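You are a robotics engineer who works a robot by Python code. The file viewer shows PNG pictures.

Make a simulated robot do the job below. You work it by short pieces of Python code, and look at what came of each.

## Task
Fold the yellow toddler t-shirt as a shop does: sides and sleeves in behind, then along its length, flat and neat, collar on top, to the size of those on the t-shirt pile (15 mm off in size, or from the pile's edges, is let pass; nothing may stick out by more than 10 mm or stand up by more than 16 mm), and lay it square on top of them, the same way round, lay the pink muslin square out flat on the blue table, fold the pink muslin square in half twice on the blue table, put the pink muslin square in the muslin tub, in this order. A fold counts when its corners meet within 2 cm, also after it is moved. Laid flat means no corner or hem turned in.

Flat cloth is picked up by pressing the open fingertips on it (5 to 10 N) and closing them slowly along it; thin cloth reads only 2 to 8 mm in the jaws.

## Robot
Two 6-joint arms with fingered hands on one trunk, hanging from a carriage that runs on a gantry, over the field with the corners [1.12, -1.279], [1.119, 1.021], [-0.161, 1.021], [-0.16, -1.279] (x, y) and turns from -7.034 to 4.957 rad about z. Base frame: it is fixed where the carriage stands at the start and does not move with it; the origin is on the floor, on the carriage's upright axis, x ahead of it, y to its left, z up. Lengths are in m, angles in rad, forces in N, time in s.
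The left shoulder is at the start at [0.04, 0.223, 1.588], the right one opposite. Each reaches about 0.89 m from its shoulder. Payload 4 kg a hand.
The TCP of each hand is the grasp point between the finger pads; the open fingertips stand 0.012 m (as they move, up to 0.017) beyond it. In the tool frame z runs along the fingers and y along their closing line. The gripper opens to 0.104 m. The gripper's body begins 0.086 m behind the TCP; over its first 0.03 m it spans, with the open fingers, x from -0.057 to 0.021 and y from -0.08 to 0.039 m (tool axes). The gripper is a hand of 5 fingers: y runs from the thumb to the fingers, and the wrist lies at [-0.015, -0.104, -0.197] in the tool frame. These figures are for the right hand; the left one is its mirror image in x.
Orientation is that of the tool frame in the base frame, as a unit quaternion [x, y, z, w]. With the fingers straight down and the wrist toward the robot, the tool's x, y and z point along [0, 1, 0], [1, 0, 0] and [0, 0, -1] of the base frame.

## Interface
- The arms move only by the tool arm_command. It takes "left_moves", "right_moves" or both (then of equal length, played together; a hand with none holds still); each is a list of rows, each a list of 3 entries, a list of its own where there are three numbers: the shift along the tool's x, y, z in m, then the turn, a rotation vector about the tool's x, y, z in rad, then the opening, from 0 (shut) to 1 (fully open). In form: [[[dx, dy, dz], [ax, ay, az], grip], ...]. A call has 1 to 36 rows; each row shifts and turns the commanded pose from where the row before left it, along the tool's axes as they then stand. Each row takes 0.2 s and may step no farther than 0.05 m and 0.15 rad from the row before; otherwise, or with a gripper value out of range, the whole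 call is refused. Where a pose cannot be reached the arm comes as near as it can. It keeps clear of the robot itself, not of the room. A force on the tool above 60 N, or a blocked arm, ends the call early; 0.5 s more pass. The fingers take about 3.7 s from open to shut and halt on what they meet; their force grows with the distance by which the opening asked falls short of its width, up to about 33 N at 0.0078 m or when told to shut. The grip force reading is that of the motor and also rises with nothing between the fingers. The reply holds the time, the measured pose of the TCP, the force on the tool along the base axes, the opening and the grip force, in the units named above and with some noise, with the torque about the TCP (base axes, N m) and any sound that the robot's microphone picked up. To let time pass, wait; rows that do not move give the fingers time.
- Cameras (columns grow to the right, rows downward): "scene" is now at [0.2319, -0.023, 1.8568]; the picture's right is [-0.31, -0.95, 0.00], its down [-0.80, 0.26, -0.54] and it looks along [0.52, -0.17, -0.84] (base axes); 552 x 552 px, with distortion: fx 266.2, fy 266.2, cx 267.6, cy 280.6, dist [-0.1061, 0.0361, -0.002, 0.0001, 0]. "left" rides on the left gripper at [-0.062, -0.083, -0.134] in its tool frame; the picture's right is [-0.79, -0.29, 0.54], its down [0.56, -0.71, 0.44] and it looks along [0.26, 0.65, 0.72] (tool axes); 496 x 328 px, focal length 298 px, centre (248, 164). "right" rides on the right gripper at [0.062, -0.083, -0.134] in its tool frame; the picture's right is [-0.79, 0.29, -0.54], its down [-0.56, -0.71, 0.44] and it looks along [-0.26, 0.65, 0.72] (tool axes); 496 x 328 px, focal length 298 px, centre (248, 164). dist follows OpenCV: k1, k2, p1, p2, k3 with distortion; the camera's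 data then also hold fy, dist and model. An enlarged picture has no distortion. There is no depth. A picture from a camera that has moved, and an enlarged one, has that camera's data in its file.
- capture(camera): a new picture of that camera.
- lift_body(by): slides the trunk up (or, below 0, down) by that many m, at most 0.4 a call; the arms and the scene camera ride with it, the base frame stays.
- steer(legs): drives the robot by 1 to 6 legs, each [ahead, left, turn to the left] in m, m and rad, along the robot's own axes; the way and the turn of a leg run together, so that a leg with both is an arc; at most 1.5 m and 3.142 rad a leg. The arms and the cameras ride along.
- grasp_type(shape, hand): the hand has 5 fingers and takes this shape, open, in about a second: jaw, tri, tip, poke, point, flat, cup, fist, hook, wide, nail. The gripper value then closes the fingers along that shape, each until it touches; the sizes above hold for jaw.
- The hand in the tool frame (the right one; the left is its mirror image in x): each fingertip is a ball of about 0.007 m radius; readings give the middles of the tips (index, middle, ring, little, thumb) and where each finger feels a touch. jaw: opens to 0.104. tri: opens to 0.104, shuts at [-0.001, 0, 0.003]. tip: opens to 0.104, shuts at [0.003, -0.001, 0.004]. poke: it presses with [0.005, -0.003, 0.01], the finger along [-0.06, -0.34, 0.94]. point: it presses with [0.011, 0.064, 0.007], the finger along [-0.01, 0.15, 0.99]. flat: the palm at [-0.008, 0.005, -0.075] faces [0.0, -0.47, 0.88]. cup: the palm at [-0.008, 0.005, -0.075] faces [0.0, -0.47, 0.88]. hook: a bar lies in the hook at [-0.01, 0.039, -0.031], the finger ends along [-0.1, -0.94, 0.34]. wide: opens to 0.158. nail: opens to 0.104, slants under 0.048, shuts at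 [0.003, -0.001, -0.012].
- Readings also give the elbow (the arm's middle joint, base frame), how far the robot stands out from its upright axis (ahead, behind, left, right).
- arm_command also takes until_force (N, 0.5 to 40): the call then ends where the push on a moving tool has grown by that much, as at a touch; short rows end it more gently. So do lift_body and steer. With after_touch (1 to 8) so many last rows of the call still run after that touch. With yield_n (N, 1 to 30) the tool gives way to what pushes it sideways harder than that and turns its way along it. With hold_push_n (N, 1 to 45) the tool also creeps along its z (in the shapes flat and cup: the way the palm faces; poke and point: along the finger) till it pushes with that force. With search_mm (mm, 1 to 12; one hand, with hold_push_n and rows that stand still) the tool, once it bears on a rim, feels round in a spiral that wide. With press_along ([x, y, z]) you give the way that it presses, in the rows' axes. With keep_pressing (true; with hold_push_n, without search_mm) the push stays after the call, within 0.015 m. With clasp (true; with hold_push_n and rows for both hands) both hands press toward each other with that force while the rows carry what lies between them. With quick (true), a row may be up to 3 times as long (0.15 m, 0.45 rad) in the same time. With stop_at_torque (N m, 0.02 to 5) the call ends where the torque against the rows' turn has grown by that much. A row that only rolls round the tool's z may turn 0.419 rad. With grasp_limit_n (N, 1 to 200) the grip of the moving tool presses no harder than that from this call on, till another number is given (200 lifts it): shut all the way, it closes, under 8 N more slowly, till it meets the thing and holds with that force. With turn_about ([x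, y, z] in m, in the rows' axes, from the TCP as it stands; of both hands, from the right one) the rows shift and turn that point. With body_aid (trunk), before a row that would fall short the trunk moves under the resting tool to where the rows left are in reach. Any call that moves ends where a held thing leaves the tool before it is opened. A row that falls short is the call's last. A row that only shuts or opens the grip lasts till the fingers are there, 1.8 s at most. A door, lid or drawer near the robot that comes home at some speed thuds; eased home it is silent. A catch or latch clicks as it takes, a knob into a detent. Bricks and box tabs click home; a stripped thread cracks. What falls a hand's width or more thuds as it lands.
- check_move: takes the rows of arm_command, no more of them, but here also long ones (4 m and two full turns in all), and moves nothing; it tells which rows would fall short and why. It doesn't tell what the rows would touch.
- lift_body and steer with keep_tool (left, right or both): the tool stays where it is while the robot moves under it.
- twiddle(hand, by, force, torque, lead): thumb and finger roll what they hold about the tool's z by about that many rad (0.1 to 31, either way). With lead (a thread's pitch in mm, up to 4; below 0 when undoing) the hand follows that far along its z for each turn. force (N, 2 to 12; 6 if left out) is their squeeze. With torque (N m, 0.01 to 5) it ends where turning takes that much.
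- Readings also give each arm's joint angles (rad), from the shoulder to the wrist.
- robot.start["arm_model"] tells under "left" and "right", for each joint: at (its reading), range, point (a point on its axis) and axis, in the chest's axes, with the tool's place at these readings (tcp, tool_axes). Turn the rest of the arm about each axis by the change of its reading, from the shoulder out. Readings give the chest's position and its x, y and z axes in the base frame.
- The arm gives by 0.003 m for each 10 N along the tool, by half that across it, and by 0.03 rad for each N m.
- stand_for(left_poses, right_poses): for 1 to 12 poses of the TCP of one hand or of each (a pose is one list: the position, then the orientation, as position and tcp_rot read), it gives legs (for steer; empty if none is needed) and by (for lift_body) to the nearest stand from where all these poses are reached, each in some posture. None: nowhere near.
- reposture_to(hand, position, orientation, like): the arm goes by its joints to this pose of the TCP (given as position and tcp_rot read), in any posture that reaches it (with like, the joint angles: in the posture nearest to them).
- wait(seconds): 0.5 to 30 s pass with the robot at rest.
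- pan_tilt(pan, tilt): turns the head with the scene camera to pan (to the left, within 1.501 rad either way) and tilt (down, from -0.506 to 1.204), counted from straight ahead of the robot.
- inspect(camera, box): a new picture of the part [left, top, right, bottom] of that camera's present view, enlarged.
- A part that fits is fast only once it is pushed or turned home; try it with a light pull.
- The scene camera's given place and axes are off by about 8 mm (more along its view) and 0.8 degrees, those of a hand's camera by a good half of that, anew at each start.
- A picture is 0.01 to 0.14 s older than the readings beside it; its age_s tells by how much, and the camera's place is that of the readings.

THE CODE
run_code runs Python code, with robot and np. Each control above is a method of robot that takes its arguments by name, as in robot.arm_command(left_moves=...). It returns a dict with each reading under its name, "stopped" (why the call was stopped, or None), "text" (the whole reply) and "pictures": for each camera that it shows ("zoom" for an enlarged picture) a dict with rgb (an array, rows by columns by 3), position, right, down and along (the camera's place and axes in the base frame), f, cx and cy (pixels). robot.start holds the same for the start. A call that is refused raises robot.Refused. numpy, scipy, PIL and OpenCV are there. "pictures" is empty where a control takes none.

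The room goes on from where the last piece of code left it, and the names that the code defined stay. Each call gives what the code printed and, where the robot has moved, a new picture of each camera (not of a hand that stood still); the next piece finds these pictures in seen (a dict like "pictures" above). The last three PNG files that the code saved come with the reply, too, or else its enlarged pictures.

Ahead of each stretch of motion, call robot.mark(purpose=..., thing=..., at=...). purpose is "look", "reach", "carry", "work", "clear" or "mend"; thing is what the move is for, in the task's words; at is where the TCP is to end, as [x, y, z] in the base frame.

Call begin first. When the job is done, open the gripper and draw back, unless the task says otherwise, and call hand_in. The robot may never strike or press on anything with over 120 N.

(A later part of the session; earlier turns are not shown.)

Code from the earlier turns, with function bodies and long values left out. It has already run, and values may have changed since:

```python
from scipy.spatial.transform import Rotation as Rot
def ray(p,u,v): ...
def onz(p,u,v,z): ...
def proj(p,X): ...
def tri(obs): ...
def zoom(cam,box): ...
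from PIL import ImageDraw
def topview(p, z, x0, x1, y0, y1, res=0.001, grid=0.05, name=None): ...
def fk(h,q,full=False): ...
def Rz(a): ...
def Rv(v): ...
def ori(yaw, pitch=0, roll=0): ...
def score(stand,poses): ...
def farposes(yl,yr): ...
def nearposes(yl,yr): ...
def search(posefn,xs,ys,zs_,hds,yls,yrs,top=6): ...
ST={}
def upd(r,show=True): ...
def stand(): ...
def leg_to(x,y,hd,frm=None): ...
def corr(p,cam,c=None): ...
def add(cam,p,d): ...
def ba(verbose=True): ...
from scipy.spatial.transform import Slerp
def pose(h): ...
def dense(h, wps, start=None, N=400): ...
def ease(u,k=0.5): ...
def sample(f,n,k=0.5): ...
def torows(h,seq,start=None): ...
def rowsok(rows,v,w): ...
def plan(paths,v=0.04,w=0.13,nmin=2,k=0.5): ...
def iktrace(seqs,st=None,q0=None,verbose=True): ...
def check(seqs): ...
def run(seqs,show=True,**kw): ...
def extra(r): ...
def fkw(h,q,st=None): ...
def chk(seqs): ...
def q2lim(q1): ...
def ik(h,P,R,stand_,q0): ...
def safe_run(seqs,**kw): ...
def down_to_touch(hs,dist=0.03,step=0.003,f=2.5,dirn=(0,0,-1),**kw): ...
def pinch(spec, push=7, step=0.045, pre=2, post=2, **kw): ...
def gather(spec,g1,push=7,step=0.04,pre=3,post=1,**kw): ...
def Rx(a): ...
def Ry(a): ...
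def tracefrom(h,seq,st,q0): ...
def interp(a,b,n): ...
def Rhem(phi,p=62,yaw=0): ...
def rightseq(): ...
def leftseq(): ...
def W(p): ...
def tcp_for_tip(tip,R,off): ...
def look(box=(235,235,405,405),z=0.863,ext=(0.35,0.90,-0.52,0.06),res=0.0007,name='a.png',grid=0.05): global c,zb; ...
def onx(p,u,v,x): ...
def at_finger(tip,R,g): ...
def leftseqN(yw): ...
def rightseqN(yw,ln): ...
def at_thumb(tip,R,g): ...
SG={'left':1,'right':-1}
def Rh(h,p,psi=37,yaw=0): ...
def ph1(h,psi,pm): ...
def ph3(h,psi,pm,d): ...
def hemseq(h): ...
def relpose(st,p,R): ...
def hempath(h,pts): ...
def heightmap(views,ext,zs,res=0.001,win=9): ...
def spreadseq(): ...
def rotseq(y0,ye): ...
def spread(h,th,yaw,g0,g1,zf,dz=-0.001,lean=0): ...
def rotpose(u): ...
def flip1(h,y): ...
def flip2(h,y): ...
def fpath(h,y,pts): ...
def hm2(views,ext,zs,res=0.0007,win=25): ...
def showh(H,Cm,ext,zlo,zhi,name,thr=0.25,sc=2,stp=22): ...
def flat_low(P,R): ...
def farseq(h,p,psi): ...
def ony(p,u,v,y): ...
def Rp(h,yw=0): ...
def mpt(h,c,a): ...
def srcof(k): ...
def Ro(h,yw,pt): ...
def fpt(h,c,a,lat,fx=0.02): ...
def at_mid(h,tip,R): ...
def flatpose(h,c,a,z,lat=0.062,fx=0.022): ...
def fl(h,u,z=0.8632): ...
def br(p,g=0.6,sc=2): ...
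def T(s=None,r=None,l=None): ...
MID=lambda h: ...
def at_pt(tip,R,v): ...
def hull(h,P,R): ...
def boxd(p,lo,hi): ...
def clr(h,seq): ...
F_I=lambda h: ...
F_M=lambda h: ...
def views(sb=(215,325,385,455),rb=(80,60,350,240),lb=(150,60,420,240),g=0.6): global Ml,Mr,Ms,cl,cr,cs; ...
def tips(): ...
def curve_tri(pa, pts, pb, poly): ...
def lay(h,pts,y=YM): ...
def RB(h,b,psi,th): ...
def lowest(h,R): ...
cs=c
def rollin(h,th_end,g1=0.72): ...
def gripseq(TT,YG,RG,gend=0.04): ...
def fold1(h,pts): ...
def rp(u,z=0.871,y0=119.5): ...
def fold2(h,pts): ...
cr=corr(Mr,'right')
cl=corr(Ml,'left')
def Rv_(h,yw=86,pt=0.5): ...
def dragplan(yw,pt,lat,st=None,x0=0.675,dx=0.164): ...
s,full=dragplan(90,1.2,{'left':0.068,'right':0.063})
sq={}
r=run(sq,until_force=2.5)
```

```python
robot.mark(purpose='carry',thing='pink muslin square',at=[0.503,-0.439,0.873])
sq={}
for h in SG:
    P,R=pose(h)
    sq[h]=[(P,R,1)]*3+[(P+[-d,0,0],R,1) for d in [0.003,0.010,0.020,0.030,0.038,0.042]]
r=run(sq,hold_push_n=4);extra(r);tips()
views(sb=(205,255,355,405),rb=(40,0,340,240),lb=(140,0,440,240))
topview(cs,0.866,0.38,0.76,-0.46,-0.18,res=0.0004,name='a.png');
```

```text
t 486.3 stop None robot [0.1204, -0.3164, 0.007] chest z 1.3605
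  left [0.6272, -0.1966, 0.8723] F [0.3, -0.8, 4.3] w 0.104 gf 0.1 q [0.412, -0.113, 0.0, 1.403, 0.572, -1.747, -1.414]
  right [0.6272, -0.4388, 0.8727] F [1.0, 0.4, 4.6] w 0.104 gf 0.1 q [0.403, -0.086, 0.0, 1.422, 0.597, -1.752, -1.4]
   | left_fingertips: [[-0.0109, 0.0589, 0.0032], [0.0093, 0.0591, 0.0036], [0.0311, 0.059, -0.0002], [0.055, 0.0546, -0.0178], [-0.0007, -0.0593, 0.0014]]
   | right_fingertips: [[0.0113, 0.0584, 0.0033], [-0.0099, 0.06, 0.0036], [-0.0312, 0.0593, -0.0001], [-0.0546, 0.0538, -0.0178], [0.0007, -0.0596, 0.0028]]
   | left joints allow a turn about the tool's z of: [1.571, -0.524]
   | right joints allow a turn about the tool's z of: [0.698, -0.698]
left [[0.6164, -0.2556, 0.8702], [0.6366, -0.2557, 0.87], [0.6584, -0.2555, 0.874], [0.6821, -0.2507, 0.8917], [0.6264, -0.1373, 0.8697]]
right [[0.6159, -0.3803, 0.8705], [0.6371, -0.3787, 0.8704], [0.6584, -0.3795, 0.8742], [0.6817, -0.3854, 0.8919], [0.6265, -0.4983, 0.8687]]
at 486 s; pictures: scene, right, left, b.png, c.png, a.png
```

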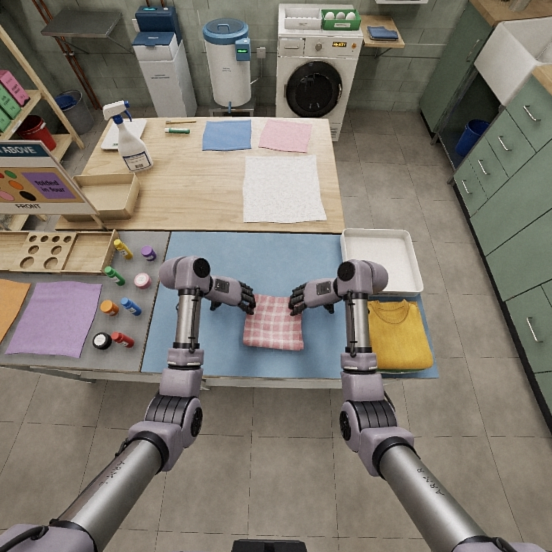

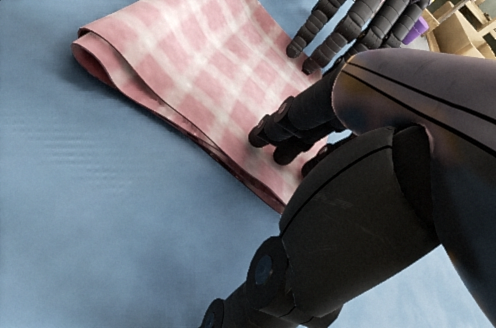

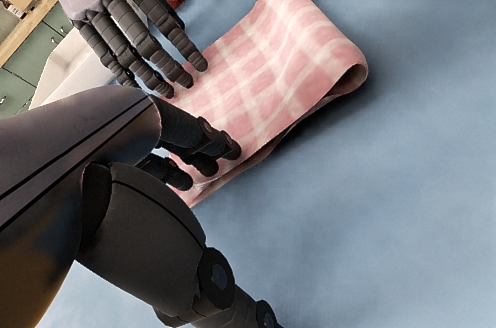

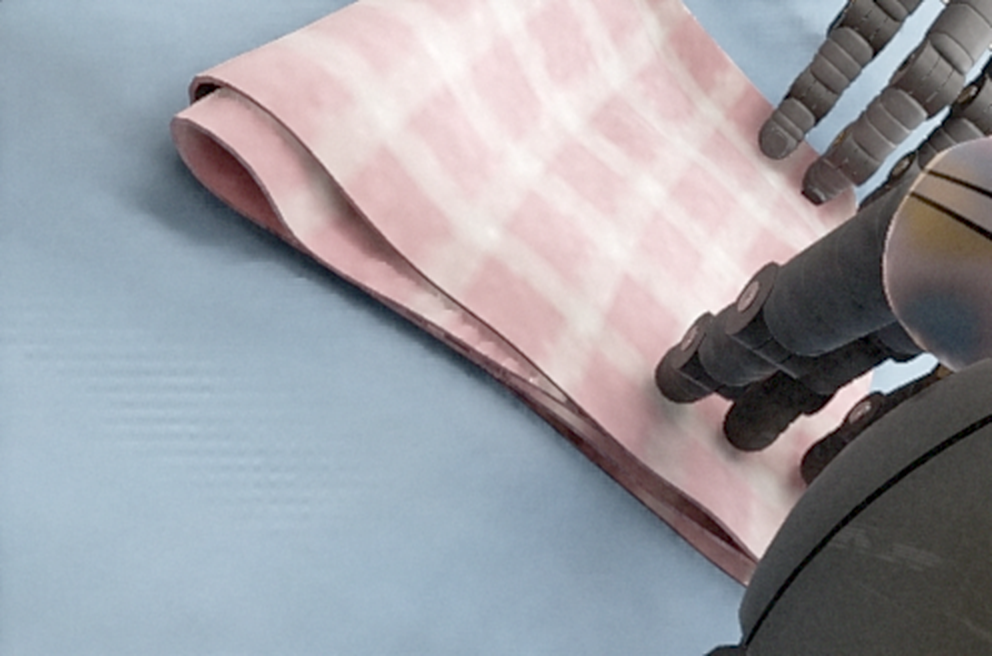

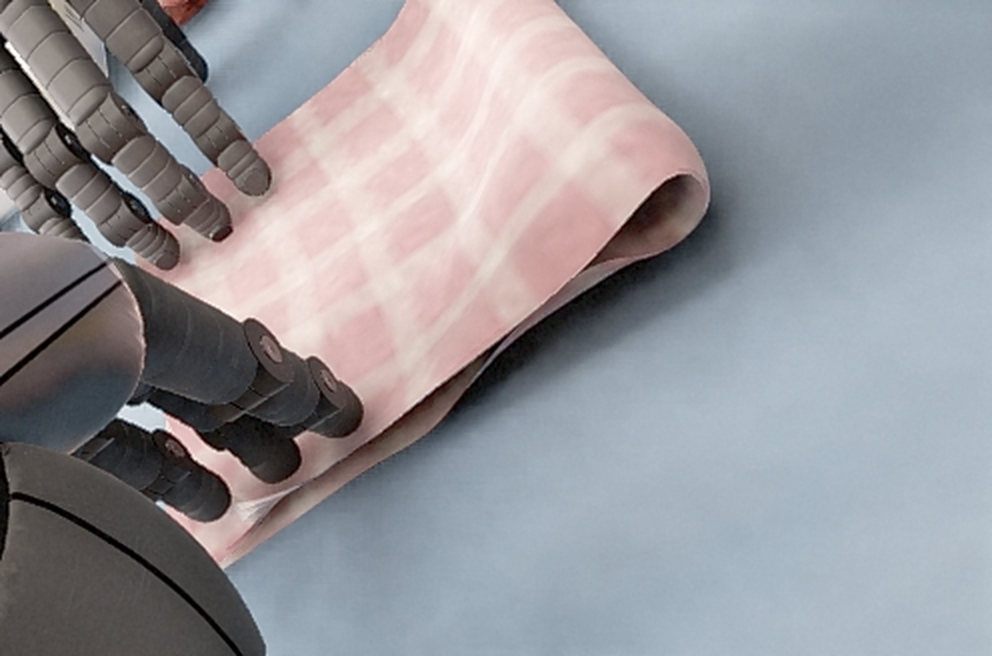

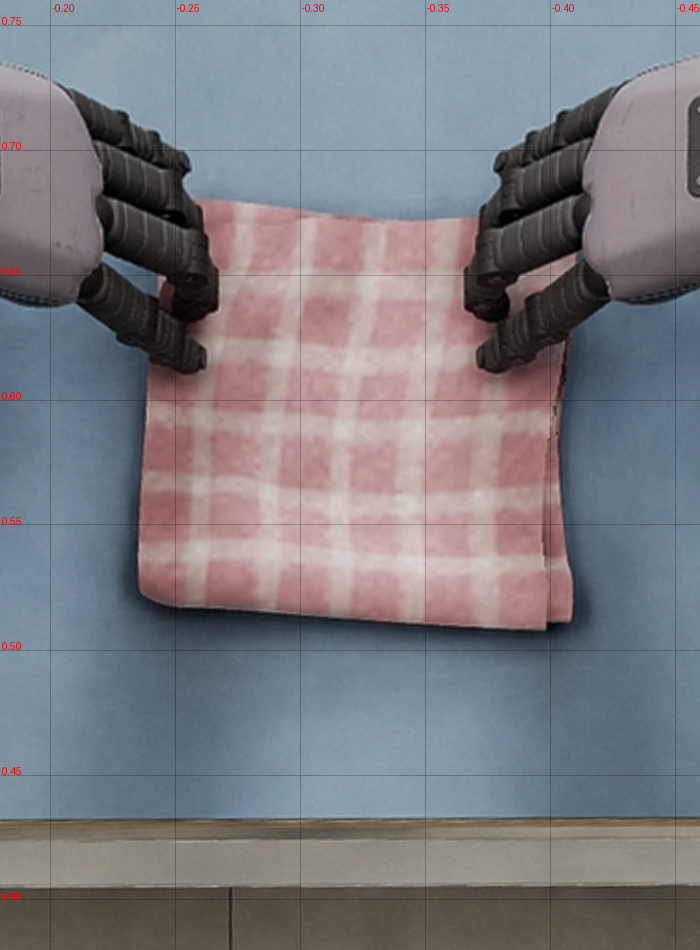

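```python
sq={}
for h in SG:
    P,R=pose(h);R=Rv_(h,90,1.0 if h=='left' else 0.6)
    sq[h]=[(P+[-0.129*ease((i+1)/13,0.5),0,0],R,1) for i in range(13)]
print(chk(sq))
r=safe_run(sq,hold_push_n=4);extra(r);tips()
views(sb=(205,285,355,435),rb=(0,0,330,240),lb=(150,0,480,240))
topview(cs,0.866,0.33,0.66,-0.46,-0.18,res=0.0004,name='a.png');
```

```text
['every row is in reach']
t 489.3 stop None robot [0.1204, -0.3164, 0.007] chest z 1.3605
  left [0.4969, -0.1966, 0.8728] F [0.2, -1.3, 2.8] w 0.1037 gf 0.0 q [0.042, -0.176, 0.0, 1.901, 0.52, -1.899, -1.384]
  right [0.4976, -0.4383, 0.873] F [0.9, 0.4, 4.2] w 0.1037 gf 0.2 q [0.031, -0.148, 0.0, 1.918, 0.538, -1.892, -1.37]
   | left_fingertips: [[-0.0109, 0.0589, 0.0032], [0.0093, 0.0591, 0.0036], [0.0311, 0.059, -0.0002], [0.055, 0.0546, -0.0178], [-0.0007, -0.0593, 0.0014]]
   | right_fingertips: [[0.0113, 0.0584, 0.0033], [-0.0098, 0.0587, 0.0035], [-0.0312, 0.0593, -0.0001], [-0.0546, 0.0538, -0.0178], [0.0007, -0.0596, 0.0028]]
   | left joints allow a turn about the tool's z of: [0.175, -0.175]
   | right joints allow a turn about the tool's z of: [0.349, -0.175]
left [[0.4862, -0.2556, 0.8708], [0.5064, -0.2557, 0.8703], [0.5282, -0.2555, 0.8741], [0.5522, -0.2506, 0.8915], [0.496, -0.1373, 0.8702]]
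right [[0.4864, -0.3799, 0.8701], [0.5075, -0.3796, 0.87], [0.5289, -0.3791, 0.8736], [0.5523, -0.3848, 0.8913], [0.4968, -0.4979, 0.8697]]
at 489 s; pictures: scene, right, left, b.png, c.png, a.png
```

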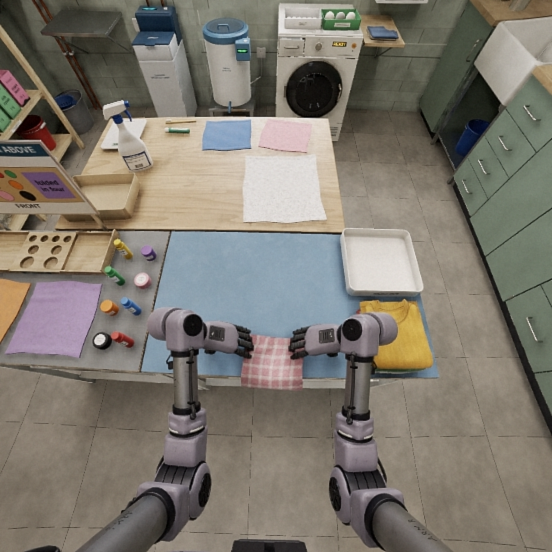

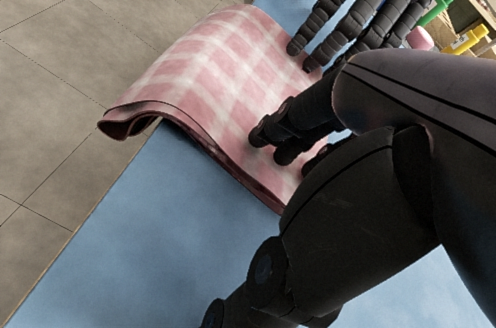

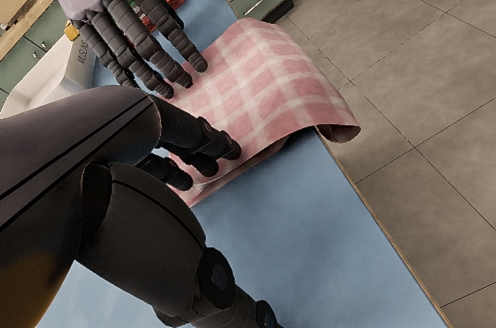

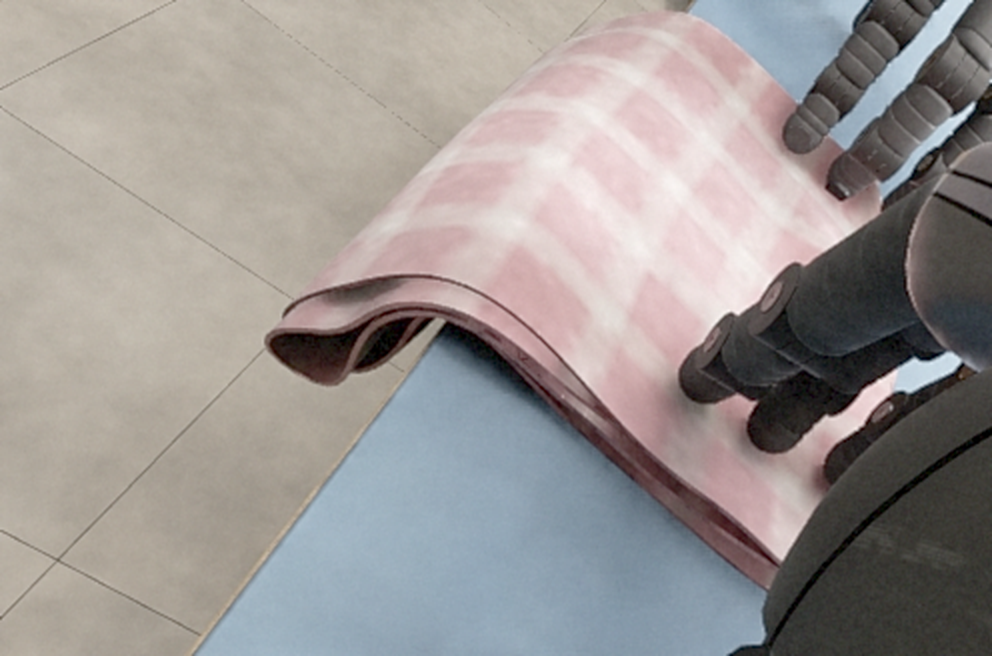

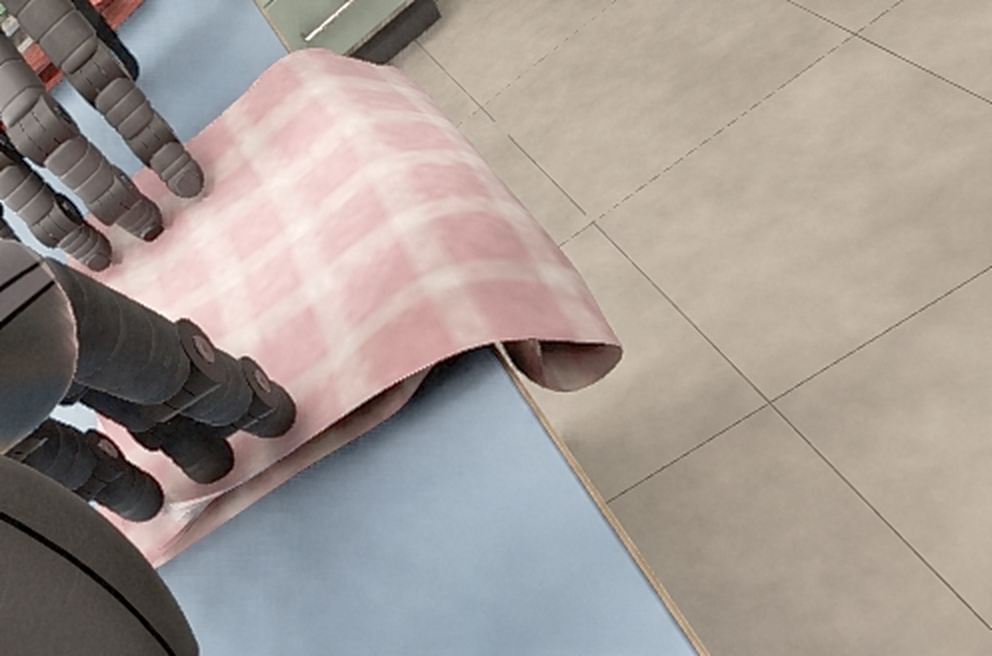

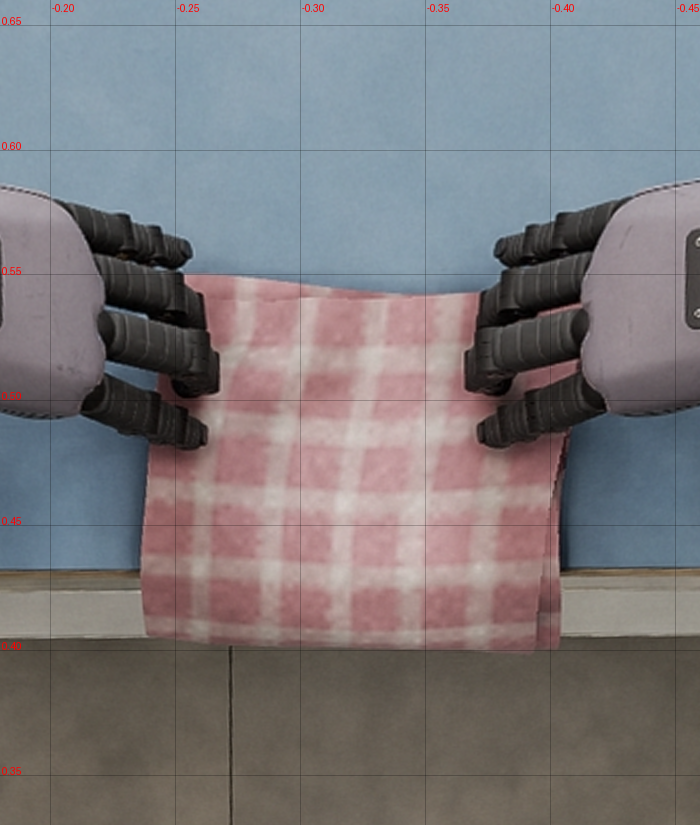

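```python
for nm,uv in dict(front=(267,342),bottom=(330,385),back=(352,370),underL=(430,320),edge=(443,328),top_outer=(410,275),front_outer=(285,315)).items():
    print('R',nm,[ony(cr,uv[0]/2,uv[1]/2,y).round(4).tolist() for y in (-0.398,-0.406)])
for nm,uv in dict(front=(622,350),bottom=(565,392),back=(525,372),edge=(497,347),top=(500,342),top2=(420,372)).items():
    print('L',nm,[ony(cl,uv[0]/2,uv[1]/2,y).round(4).tolist() for y in (-0.236,-0.240)])
print(onz(cr,443/2,328/2,0.86),onz(cr,190/2,655/2,0.86),onz(cl,497/2,347/2,0.86),onz(cl,695/2,655/2,0.86))
```

```text
R front [[0.3983, -0.398, 0.8119], [0.4011, -0.406, 0.8243]]
R bottom [[0.4154, -0.398, 0.8108], [0.417, -0.406, 0.8233]]
R back [[0.4184, -0.398, 0.8215], [0.4198, -0.406, 0.8333]]
R underL [[0.4279, -0.398, 0.8533], [0.4286, -0.406, 0.8629]]
R edge [[0.431, -0.398, 0.8535], [0.4316, -0.406, 0.8631]]
R top_outer [[0.4201, -0.398, 0.8615], [0.4214, -0.406, 0.8706]]
R front_outer [[0.4001, -0.398, 0.8255], [0.4027, -0.406, 0.837]]
L front [[0.4119, -0.236, 0.8387], [0.4112, -0.24, 0.8333]]
L bottom [[0.4281, -0.236, 0.8372], [0.4279, -0.24, 0.8318]]
L back [[0.4331, -0.236, 0.8523], [0.4331, -0.24, 0.8474]]
L edge [[0.435, -0.236, 0.8651], [0.435, -0.24, 0.8606]]
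L top [[0.4338, -0.236, 0.8659], [0.4338, -0.24, 0.8614]]
L top2 [[0.4515, -0.236, 0.8729], [0.4521, -0.24, 0.8686]]
[ 0.4314 -0.4034  0.86  ] [ 0.4311 -0.4805  0.86  ] [ 0.435  -0.2405  0.86  ] [ 0.437  -0.1595  0.86  ]
at 489 s; pictures: none, as the robot has not moved
```

```python
print(globals().get('TT'),globals().get('YG'))
RG={h:RB(h,0,50,76) for h in SG}
def keypts(h,p,R,g):
    m=np.array([-SG[h],1,1])
    K={'thumb':([0,-0.007-0.052*g,0.003],0.007),'th2':([0,-0.02-0.04*g,-0.03],0.011),'th3':([0.005,-0.045-0.015*g,-0.075],0.018),
       'wrist':([-0.015,-0.104,-0.197],0.05),'palm':([-0.015,-0.05,-0.13],0.045),'cam':([0.062,-0.083,-0.134],0.022),
       'idx':([0.006+0.005*g,0.007+0.051*g,0.004],0.007),'mid':([-0.01,0.007+0.052*g,0.004],0.007),'ring':([-0.026-0.005*g,0.008+0.051*g,0],0.007),'lit':([-0.045-0.01*g,0.009+0.046*g,-0.012-0.006*g],0.007),
       'litk':([-0.05,0.03+0.01*g,-0.05],0.01),'litb':([-0.05,0.02,-0.085],0.012)}
    return {k:(p+R@(np.array(v)*m),r) for k,(v,r) in K.items()}
def dbox(q,lo,hi): 
    d=np.maximum(np.maximum(np.array(lo)-q,q-np.array(hi)),0);return np.linalg.norm(d) if d.any() else -min((q-lo).min(),(hi-q).min())
BOX={'table':([0.430,-0.794,0.836],[0.917,0.05,0.860]),'pile':([0.440,-0.745,0.86],[0.648,-0.56,0.952])}
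def clear(h,seq,boxes=BOX):
    out={}
    for b,(lo,hi) in boxes.items():
        best=(9,None,None)
        for i,(p,R,g) in enumerate(seq):
            for k,(q,r) in keypts(h,p,R,g).items():
                d=dbox(q,np.array(lo),np.array(hi))-r
                if d<best[0]: best=(round(float(d),4),k,i)
        out[b]=best
    return out
h='right';P,R=pose(h);S=Slerp([0,1],Rot.from_matrix([R,RG[h]]))
wp=[(P+[0,0,0.014],R,1),
    (at_thumb([0.455,-0.485,0.900],S(0.2).as_matrix(),1),S(0.2).as_matrix(),1),
    (at_thumb([0.395,-0.455,0.885],S(0.55).as_matrix(),0.95),S(0.55).as_matrix(),0.95),
    (at_thumb([0.378,-0.425,0.835],S(0.88).as_matrix(),0.88),S(0.88).as_matrix(),0.88),
    (at_thumb([0.392,-0.405,0.800],RG[h],0.82),RG[h],0.82)]
s=plan({h:wp});iktrace(s);print(clear(h,s[h]))
for p,R_,g in s[h]:
    k=keypts(h,p,R_,g);print(k['thumb'][0].round(3),k['mid'][0].round(3),k['wrist'][0].round(3),round(g,2))
print(chk(s))
```

```text
[(0, 0, 0, 0.06), (0, 0, -0.002, 0.12), (0, 0, -0.006, 0.19), (0, -0.001, -0.012, 0.26), (-0.001, -0.005, -0.019, 0.33), (-0.003, -0.012, -0.026, 0.4), (-0.006, -0.021, -0.033, 0.47), (-0.009, -0.03, -0.041, 0.54), (-0.01, -0.036, -0.052, 0.61), (-0.009, -0.037, -0.064, 0.68), (-0.006, -0.035, -0.076, 0.75), (-0.002, -0.03, -0.084, 0.82)] {'left': -0.2455, 'right': -0.366}
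right n 15 maxerr 0.0000 at 0 margin 0.04 at 0 maxdq 0.24 min|q6| 0.90 min elbow 1.34 end [-0.39  0.18  0.    1.34  2.49 -1.33 -2.41]
{'table': (0.017, 'thumb', 0), 'pile': (0.0339, 'palm', 5)}
[ 0.497 -0.497  0.884] [ 0.508 -0.379  0.884] [ 0.512 -0.545  1.084] 1.0
[ 0.491 -0.496  0.892] [ 0.505 -0.378  0.901] [ 0.498 -0.557  1.088] 1.0
[ 0.475 -0.491  0.898] [ 0.493 -0.376  0.917] [ 0.474 -0.568  1.089] 1.0
[ 0.457 -0.486  0.9  ] [ 0.479 -0.373  0.93 ] [ 0.446 -0.579  1.083] 1.0
[ 0.441 -0.48   0.897] [ 0.467 -0.373  0.938] [ 0.42  -0.59   1.069] 0.99
[ 0.425 -0.473  0.894] [ 0.453 -0.373  0.946] [ 0.391 -0.6    1.052] 0.98
[ 0.409 -0.465  0.89 ] [ 0.441 -0.374  0.953] [ 0.363 -0.607  1.032] 0.97
[ 0.398 -0.457  0.886] [ 0.43  -0.376  0.959] [ 0.338 -0.611  1.01 ] 0.95
[ 0.39  -0.45   0.881] [ 0.423 -0.38   0.962] [ 0.318 -0.613  0.984] 0.94
[ 0.384 -0.443  0.87 ] [ 0.416 -0.384  0.958] [ 0.3   -0.613  0.952] 0.92
[ 0.379 -0.436  0.856] [ 0.411 -0.389  0.949] [ 0.285 -0.609  0.918] 0.9
[ 0.378 -0.429  0.843] [ 0.408 -0.393  0.938] [ 0.274 -0.603  0.884] 0.89
[ 0.379 -0.422  0.829] [ 0.407 -0.395  0.927] [ 0.268 -0.595  0.853] 0.87
[ 0.386 -0.413  0.814] [ 0.411 -0.394  0.911] [ 0.268 -0.584  0.821] 0.84
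[ 0.392 -0.405  0.8  ] [ 0.416 -0.392  0.896] [ 0.27  -0.573  0.796] 0.82
['every row is in reach']
at 489 s; pictures: scene
```

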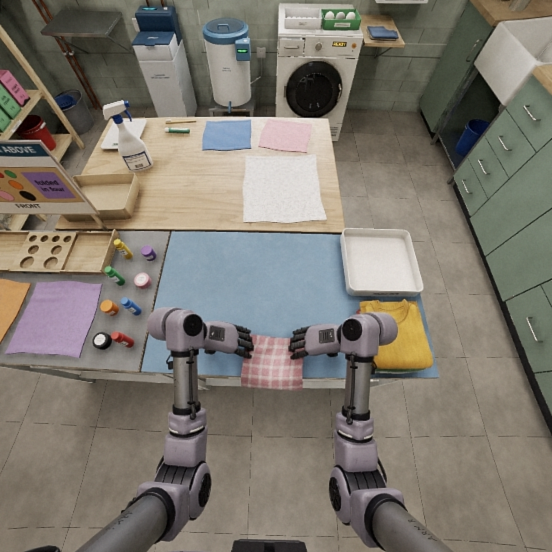

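```python
robot.mark(purpose='reach',thing='pink muslin square',at=[0.414,-0.378,0.868])
r=safe_run(s);tips()
views(sb=(215,315,345,445),rb=(60,20,400,260),lb=(150,0,480,240))
```

```text
t 492.8 stop None robot [0.1204, -0.3164, 0.007] chest z 1.3605
  left [0.4966, -0.197, 0.8727] F [-0.1, -0.7, 4.7] w 0.1035 gf 0.0 q [0.044, -0.176, 0.0, 1.899, 0.518, -1.901, -1.386]
  right [0.3961, -0.3993, 0.8484] F [-0.3, 0.9, 0.5] w 0.0844 gf 0.1 q [-0.396, 0.183, 0.0, 1.351, 2.494, -1.33, -2.409]
left [[0.4858, -0.256, 0.8707], [0.506, -0.2561, 0.8702], [0.5278, -0.2559, 0.8739], [0.5518, -0.2511, 0.8913], [0.4958, -0.1377, 0.8701]]
right [[0.399, -0.3804, 0.8957], [0.4142, -0.3933, 0.8951], [0.4274, -0.4096, 0.8971], [0.436, -0.4343, 0.8954], [0.3908, -0.4072, 0.7993]]
at 493 s; pictures: scene, right, a.png, b.png, c.png
```

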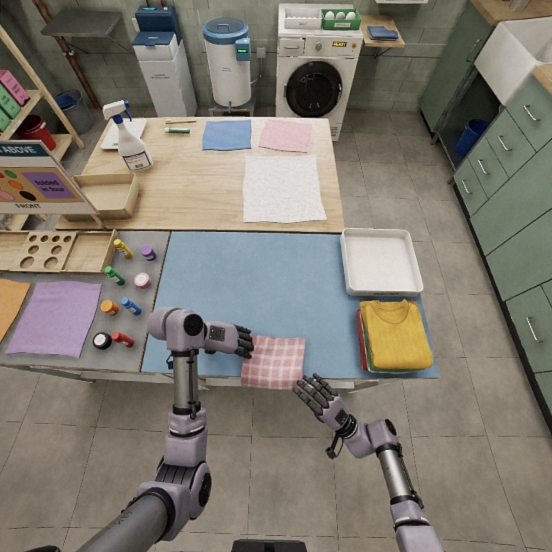

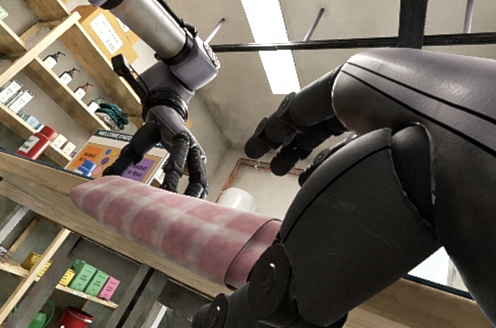

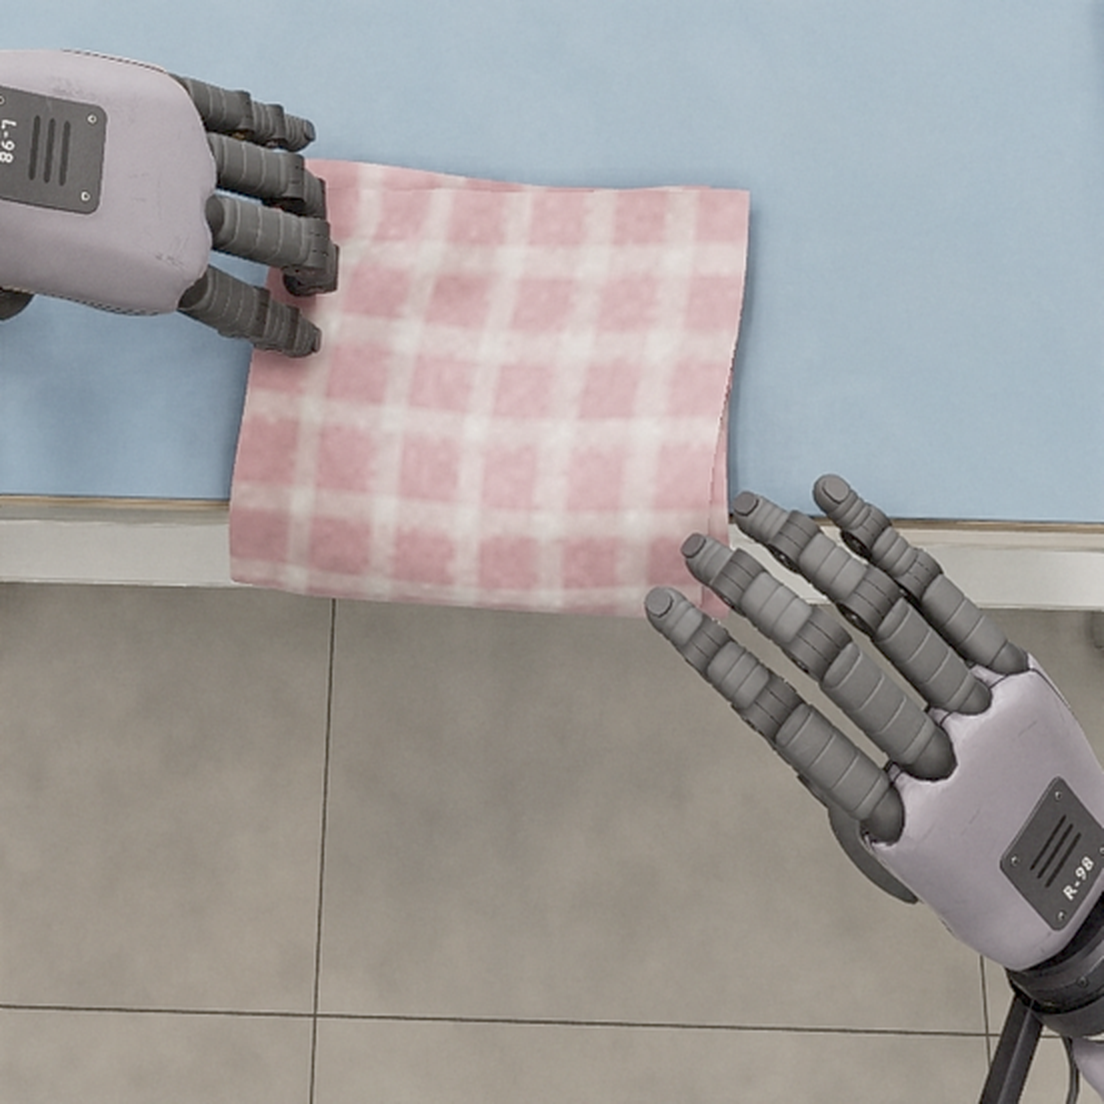

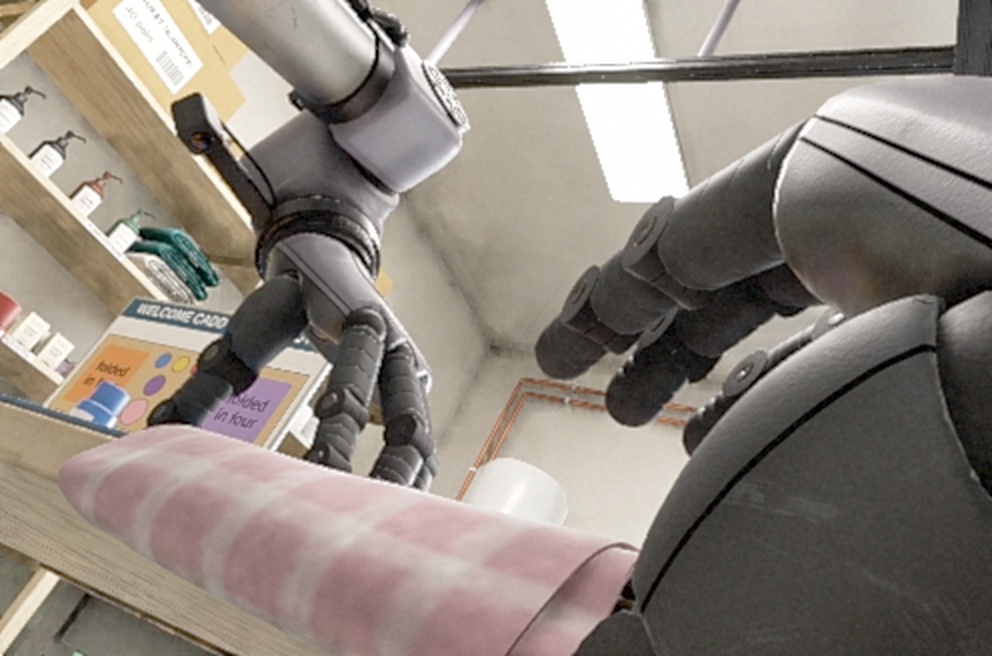

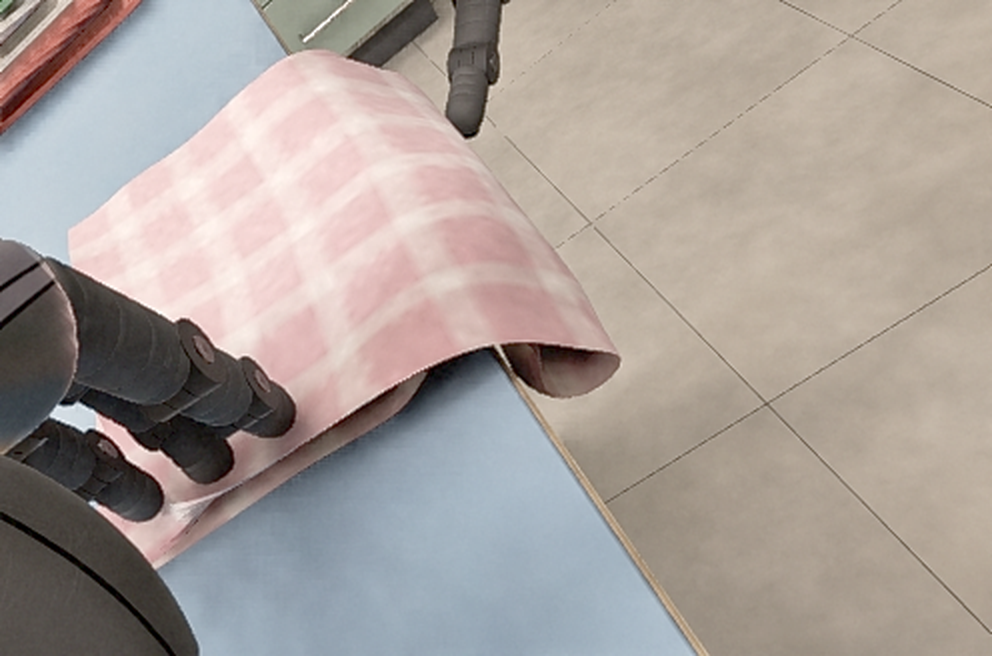

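```python
Z=zoom('right',(40,140,325,328));cz=corr(Z,'right');im=br(Z,0.6);d=ImageDraw.Draw(im)
for y in (-0.26,-0.30,-0.34,-0.37,-0.39):
    for x,z,col in [(0.43,0.836,'blue'),(0.417,0.82,'red'),(0.417,0.81,'green'),(0.417,0.83,'yellow')]:
        u,v=proj(cz,[x,y,z])[0]*2;d.ellipse([u-3,v-3,u+3,v+3],fill=col)
im.save('a.png')
print(cz['position'])
```

```text
[ 0.2634 -0.4681  0.805 ]
at 493 s; pictures: a.png
```

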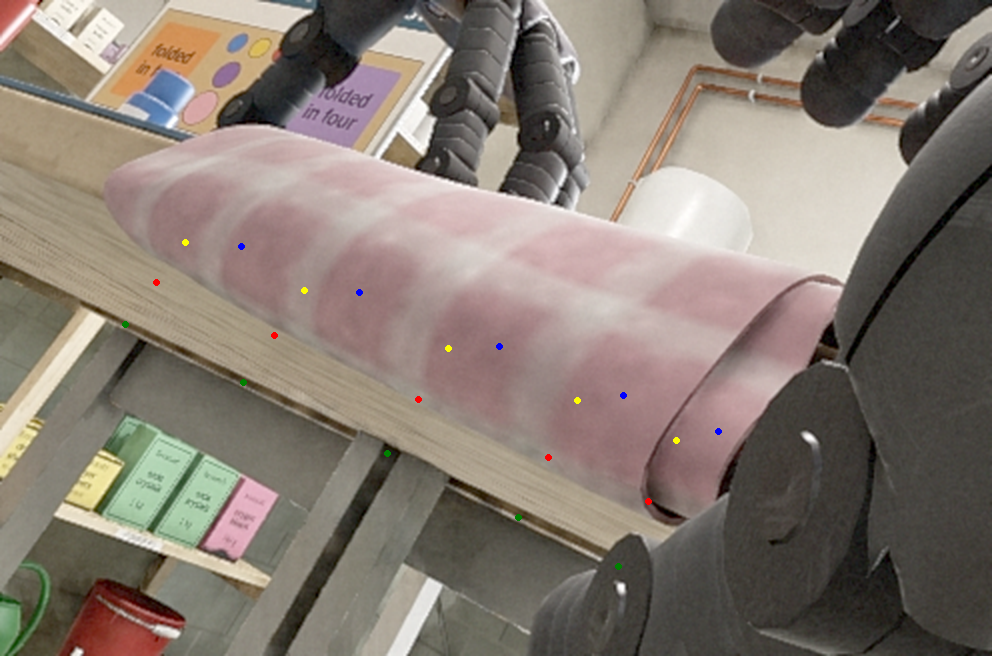

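```python
def scoop(h,pts,y):
    P,R=pose(h);y0=(P+R@ST[h+'_fingertips'][4])[1];R=RG[h]
    return [(at_thumb([x,np.interp(i,[-1,2],[y0,y]),z],R,g),R,g) for i,(x,z,g) in enumerate(pts)]
ptsR=[(0.403,0.799,0.81),(0.420,0.799,0.80),(0.433,0.801,0.78),(0.437,0.807,0.75),(0.434,0.815,0.71),(0.427,0.823,0.66),(0.419,0.831,0.61),(0.413,0.840,0.56),(0.409,0.849,0.51),(0.408,0.856,0.46),(0.409,0.860,0.42)]
s={'right':scoop('right',ptsR,-0.371)};iktrace(s);print(clear('right',s['right']))
robot.mark(purpose='reach',thing='pink muslin square',at=[0.414,-0.367,0.870])
r=safe_run(s);tips()
views(sb=(215,315,345,445),rb=(60,60,400,300),lb=(150,0,480,240))
```

```text
right n 11 maxerr 0.0000 at 1 margin 0.29 at 2 maxdq 0.04 min|q6| 1.20 min elbow 1.30 end [-0.45  0.12  0.    1.57  2.41 -1.2  -2.32]
{'table': (0.0051, 'thumb', 6), 'pile': (0.0673, 'palm', 3)}
t 495.4 stop None robot [0.1204, -0.3164, 0.007] chest z 1.3605
  left [0.4967, -0.1966, 0.8729] F [-0.5, -0.7, 3.7] w 0.104 gf 0.1 q [0.044, -0.175, 0.0, 1.899, 0.522, -1.901, -1.384]
  right [0.4117, -0.3683, 0.8882] F [0.3, 0.6, 0.0] w 0.0435 gf 0.0 q [-0.452, 0.129, 0.0, 1.569, 2.416, -1.19, -2.313]
left [[0.4859, -0.2556, 0.8709], [0.5061, -0.2557, 0.8704], [0.5279, -0.2555, 0.8741], [0.5519, -0.2507, 0.8915], [0.4959, -0.1373, 0.8703]]
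right [[0.4125, -0.3552, 0.9134], [0.4262, -0.3672, 0.9145], [0.4372, -0.3808, 0.9126], [0.4494, -0.4029, 0.93], [0.4081, -0.3709, 0.8591]]
at 496 s; pictures: scene, right, a.png, b.png, c.png
```

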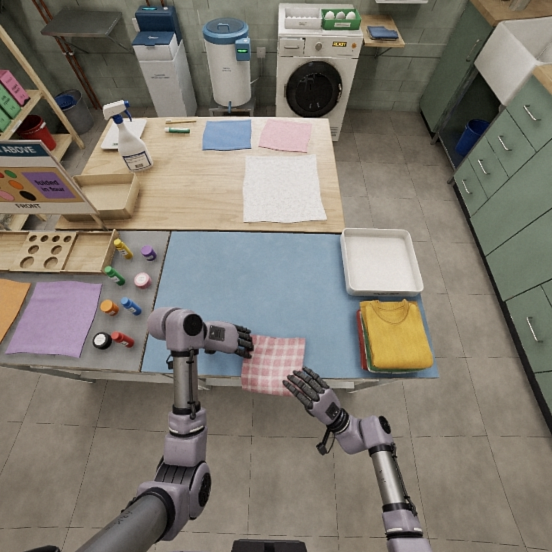

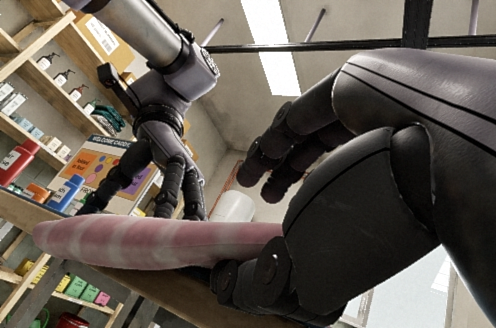

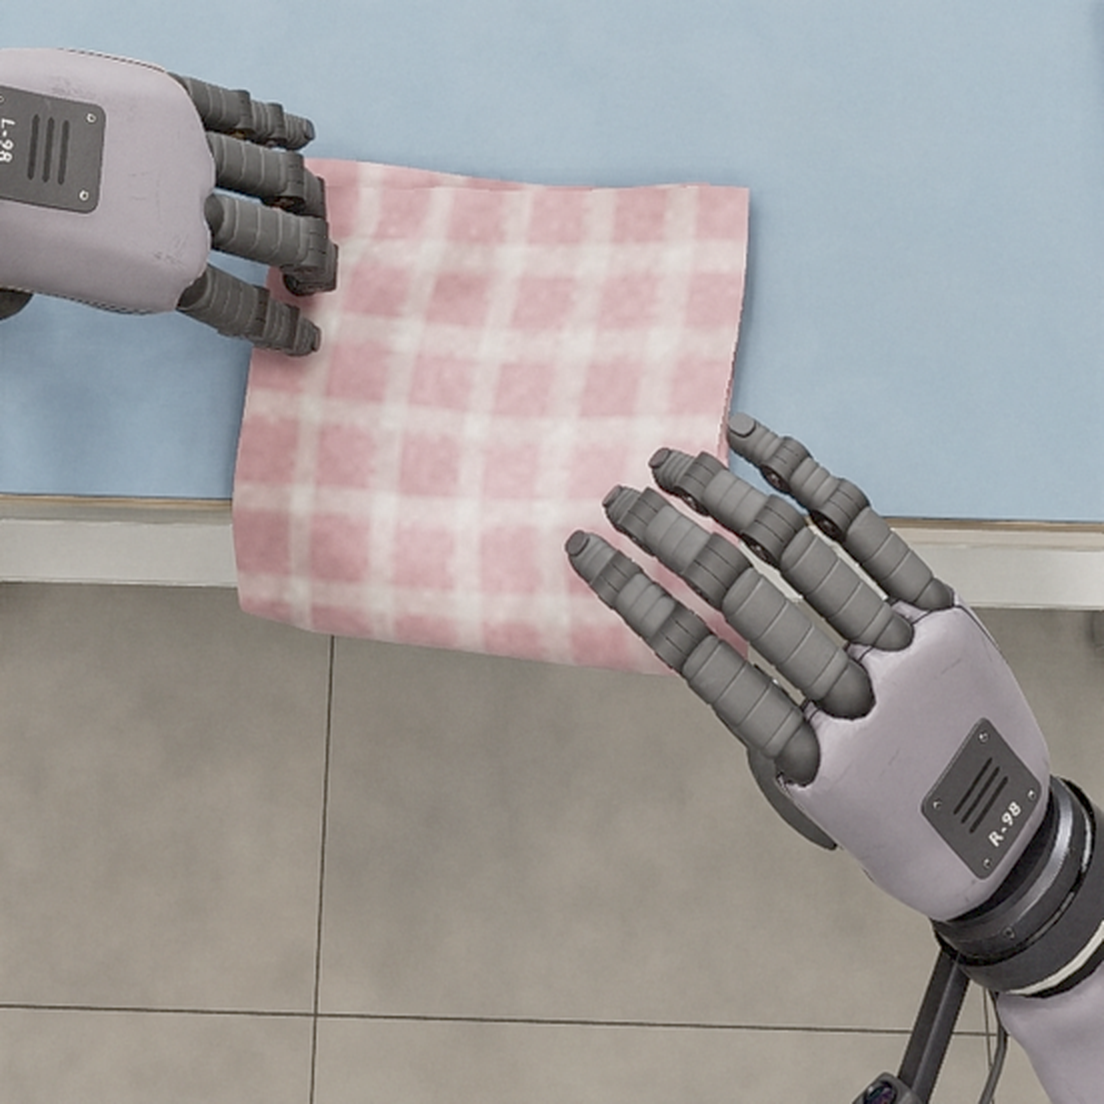

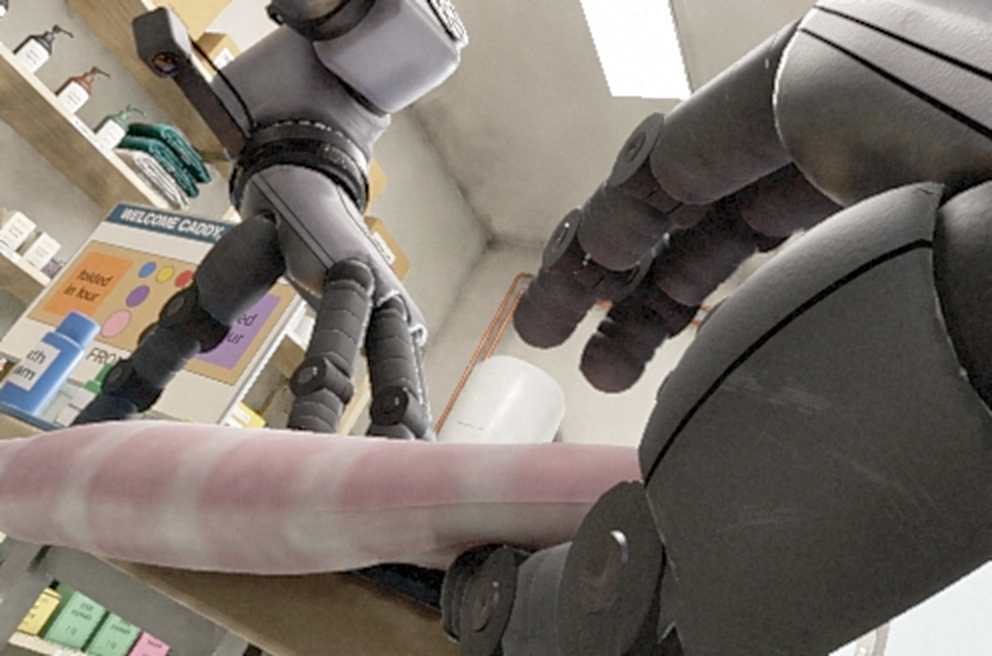

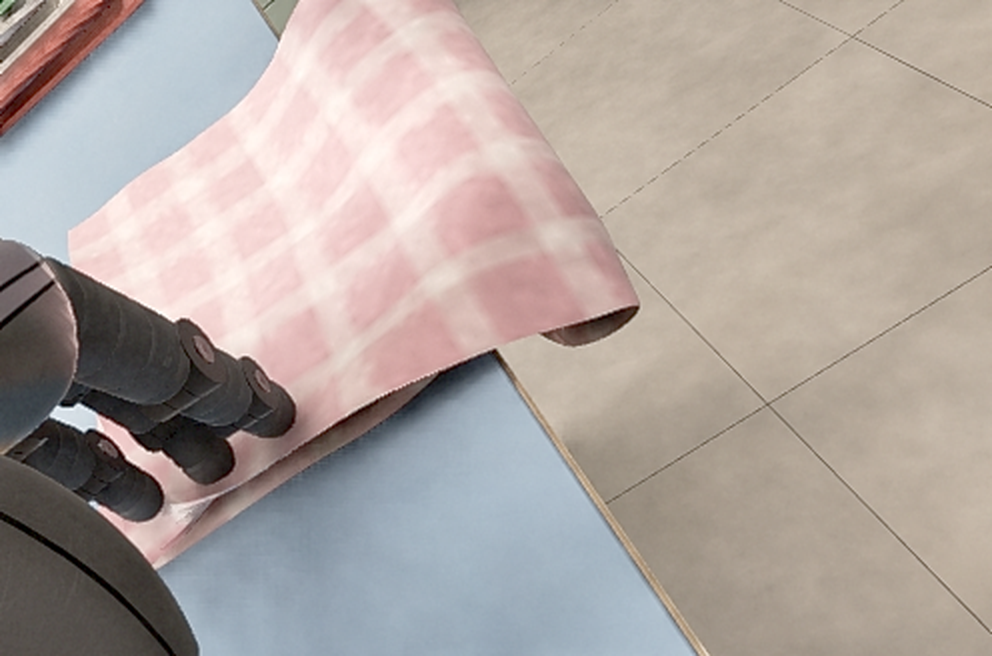

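```python
h='right';R=RG[h]
s={h:[(at_thumb([0.409,-0.371,0.860],R,max(g,0.04)),R,g) for g in [0.37,0.32,0.27,0.22,0.17,0.12,0.07,0.03,0,0]]}
r=safe_run(s,grasp_limit_n=12);extra(r);tips()
views(sb=(215,315,345,445),rb=(60,60,400,300),lb=(150,0,480,240))
h='left';P,R=pose(h);S=Slerp([0,1],Rot.from_matrix([R,RG[h]]))
wp=[(P+[0,0,0.014],R,1),
    (at_thumb([0.455,-0.150,0.900],S(0.2).as_matrix(),1),S(0.2).as_matrix(),1),
    (at_thumb([0.395,-0.180,0.885],S(0.55).as_matrix(),0.95),S(0.55).as_matrix(),0.95),
    (at_thumb([0.380,-0.208,0.845],S(0.88).as_matrix(),0.86),S(0.88).as_matrix(),0.86),
    (at_thumb([0.388,-0.232,0.815],RG[h],0.78),RG[h],0.78)]
sL=plan({h:wp});iktrace(sL);print(clear(h,sL[h]));print(chk(sL))
```

```text
t 498.0 stop None robot [0.1204, -0.3163, 0.007] chest z 1.3605
  left [0.4967, -0.1965, 0.8727] F [-0.7, -0.6, 3.8] w 0.104 gf 0.0 q [0.044, -0.176, 0.0, 1.899, 0.518, -1.901, -1.384]
  right [0.4091, -0.3705, 0.87] F [0.3, 0.8, 0.4] w 0.0046 gf 12.4 q [-0.415, 0.126, 0.0, 1.466, 2.431, -1.251, -2.365]
   | left_mean force: [-0.4, -0.68, 3.13]
   | left_fingertips: [[-0.0109, 0.0589, 0.0032], [0.0093, 0.0591, 0.0036], [0.0311, 0.059, -0.0002], [0.055, 0.0546, -0.0178], [-0.0007, -0.0593, 0.0014]]
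   | right_mean force: [0.34, 0.79, 0.36]
   | right_fingertips: [[0.0062, 0.0073, 0.0042], [-0.01, 0.0076, 0.0033], [-0.0259, 0.0032, 0.0003], [-0.0444, 0.0044, -0.0121], [0.0003, -0.009, 0.0025]]
   | right joints allow a turn about the tool's z of: [1.396, -1.571]
left [[0.4859, -0.2555, 0.8706], [0.5061, -0.2556, 0.8701], [0.5279, -0.2554, 0.8738], [0.5519, -0.2507, 0.8911], [0.4959, -0.1372, 0.8702]]
right [[0.4081, -0.362, 0.876], [0.42, -0.3731, 0.8766], [0.4296, -0.3864, 0.8731], [0.4361, -0.4073, 0.8774], [0.4091, -0.3701, 0.8607]]
left n 15 maxerr 0.0000 at 8 margin 0.02 at 0 maxdq 0.23 min|q6| 0.92 min elbow 1.43 end [-0.43  0.17  0.    1.43  2.47 -1.3  -2.38]
{'table': (0.0161, 'thumb', 0), 'pile': (0.2869, 'idx', 5)}
['every row is in reach']
at 498 s; pictures: scene, right, a.png, b.png, c.png
```

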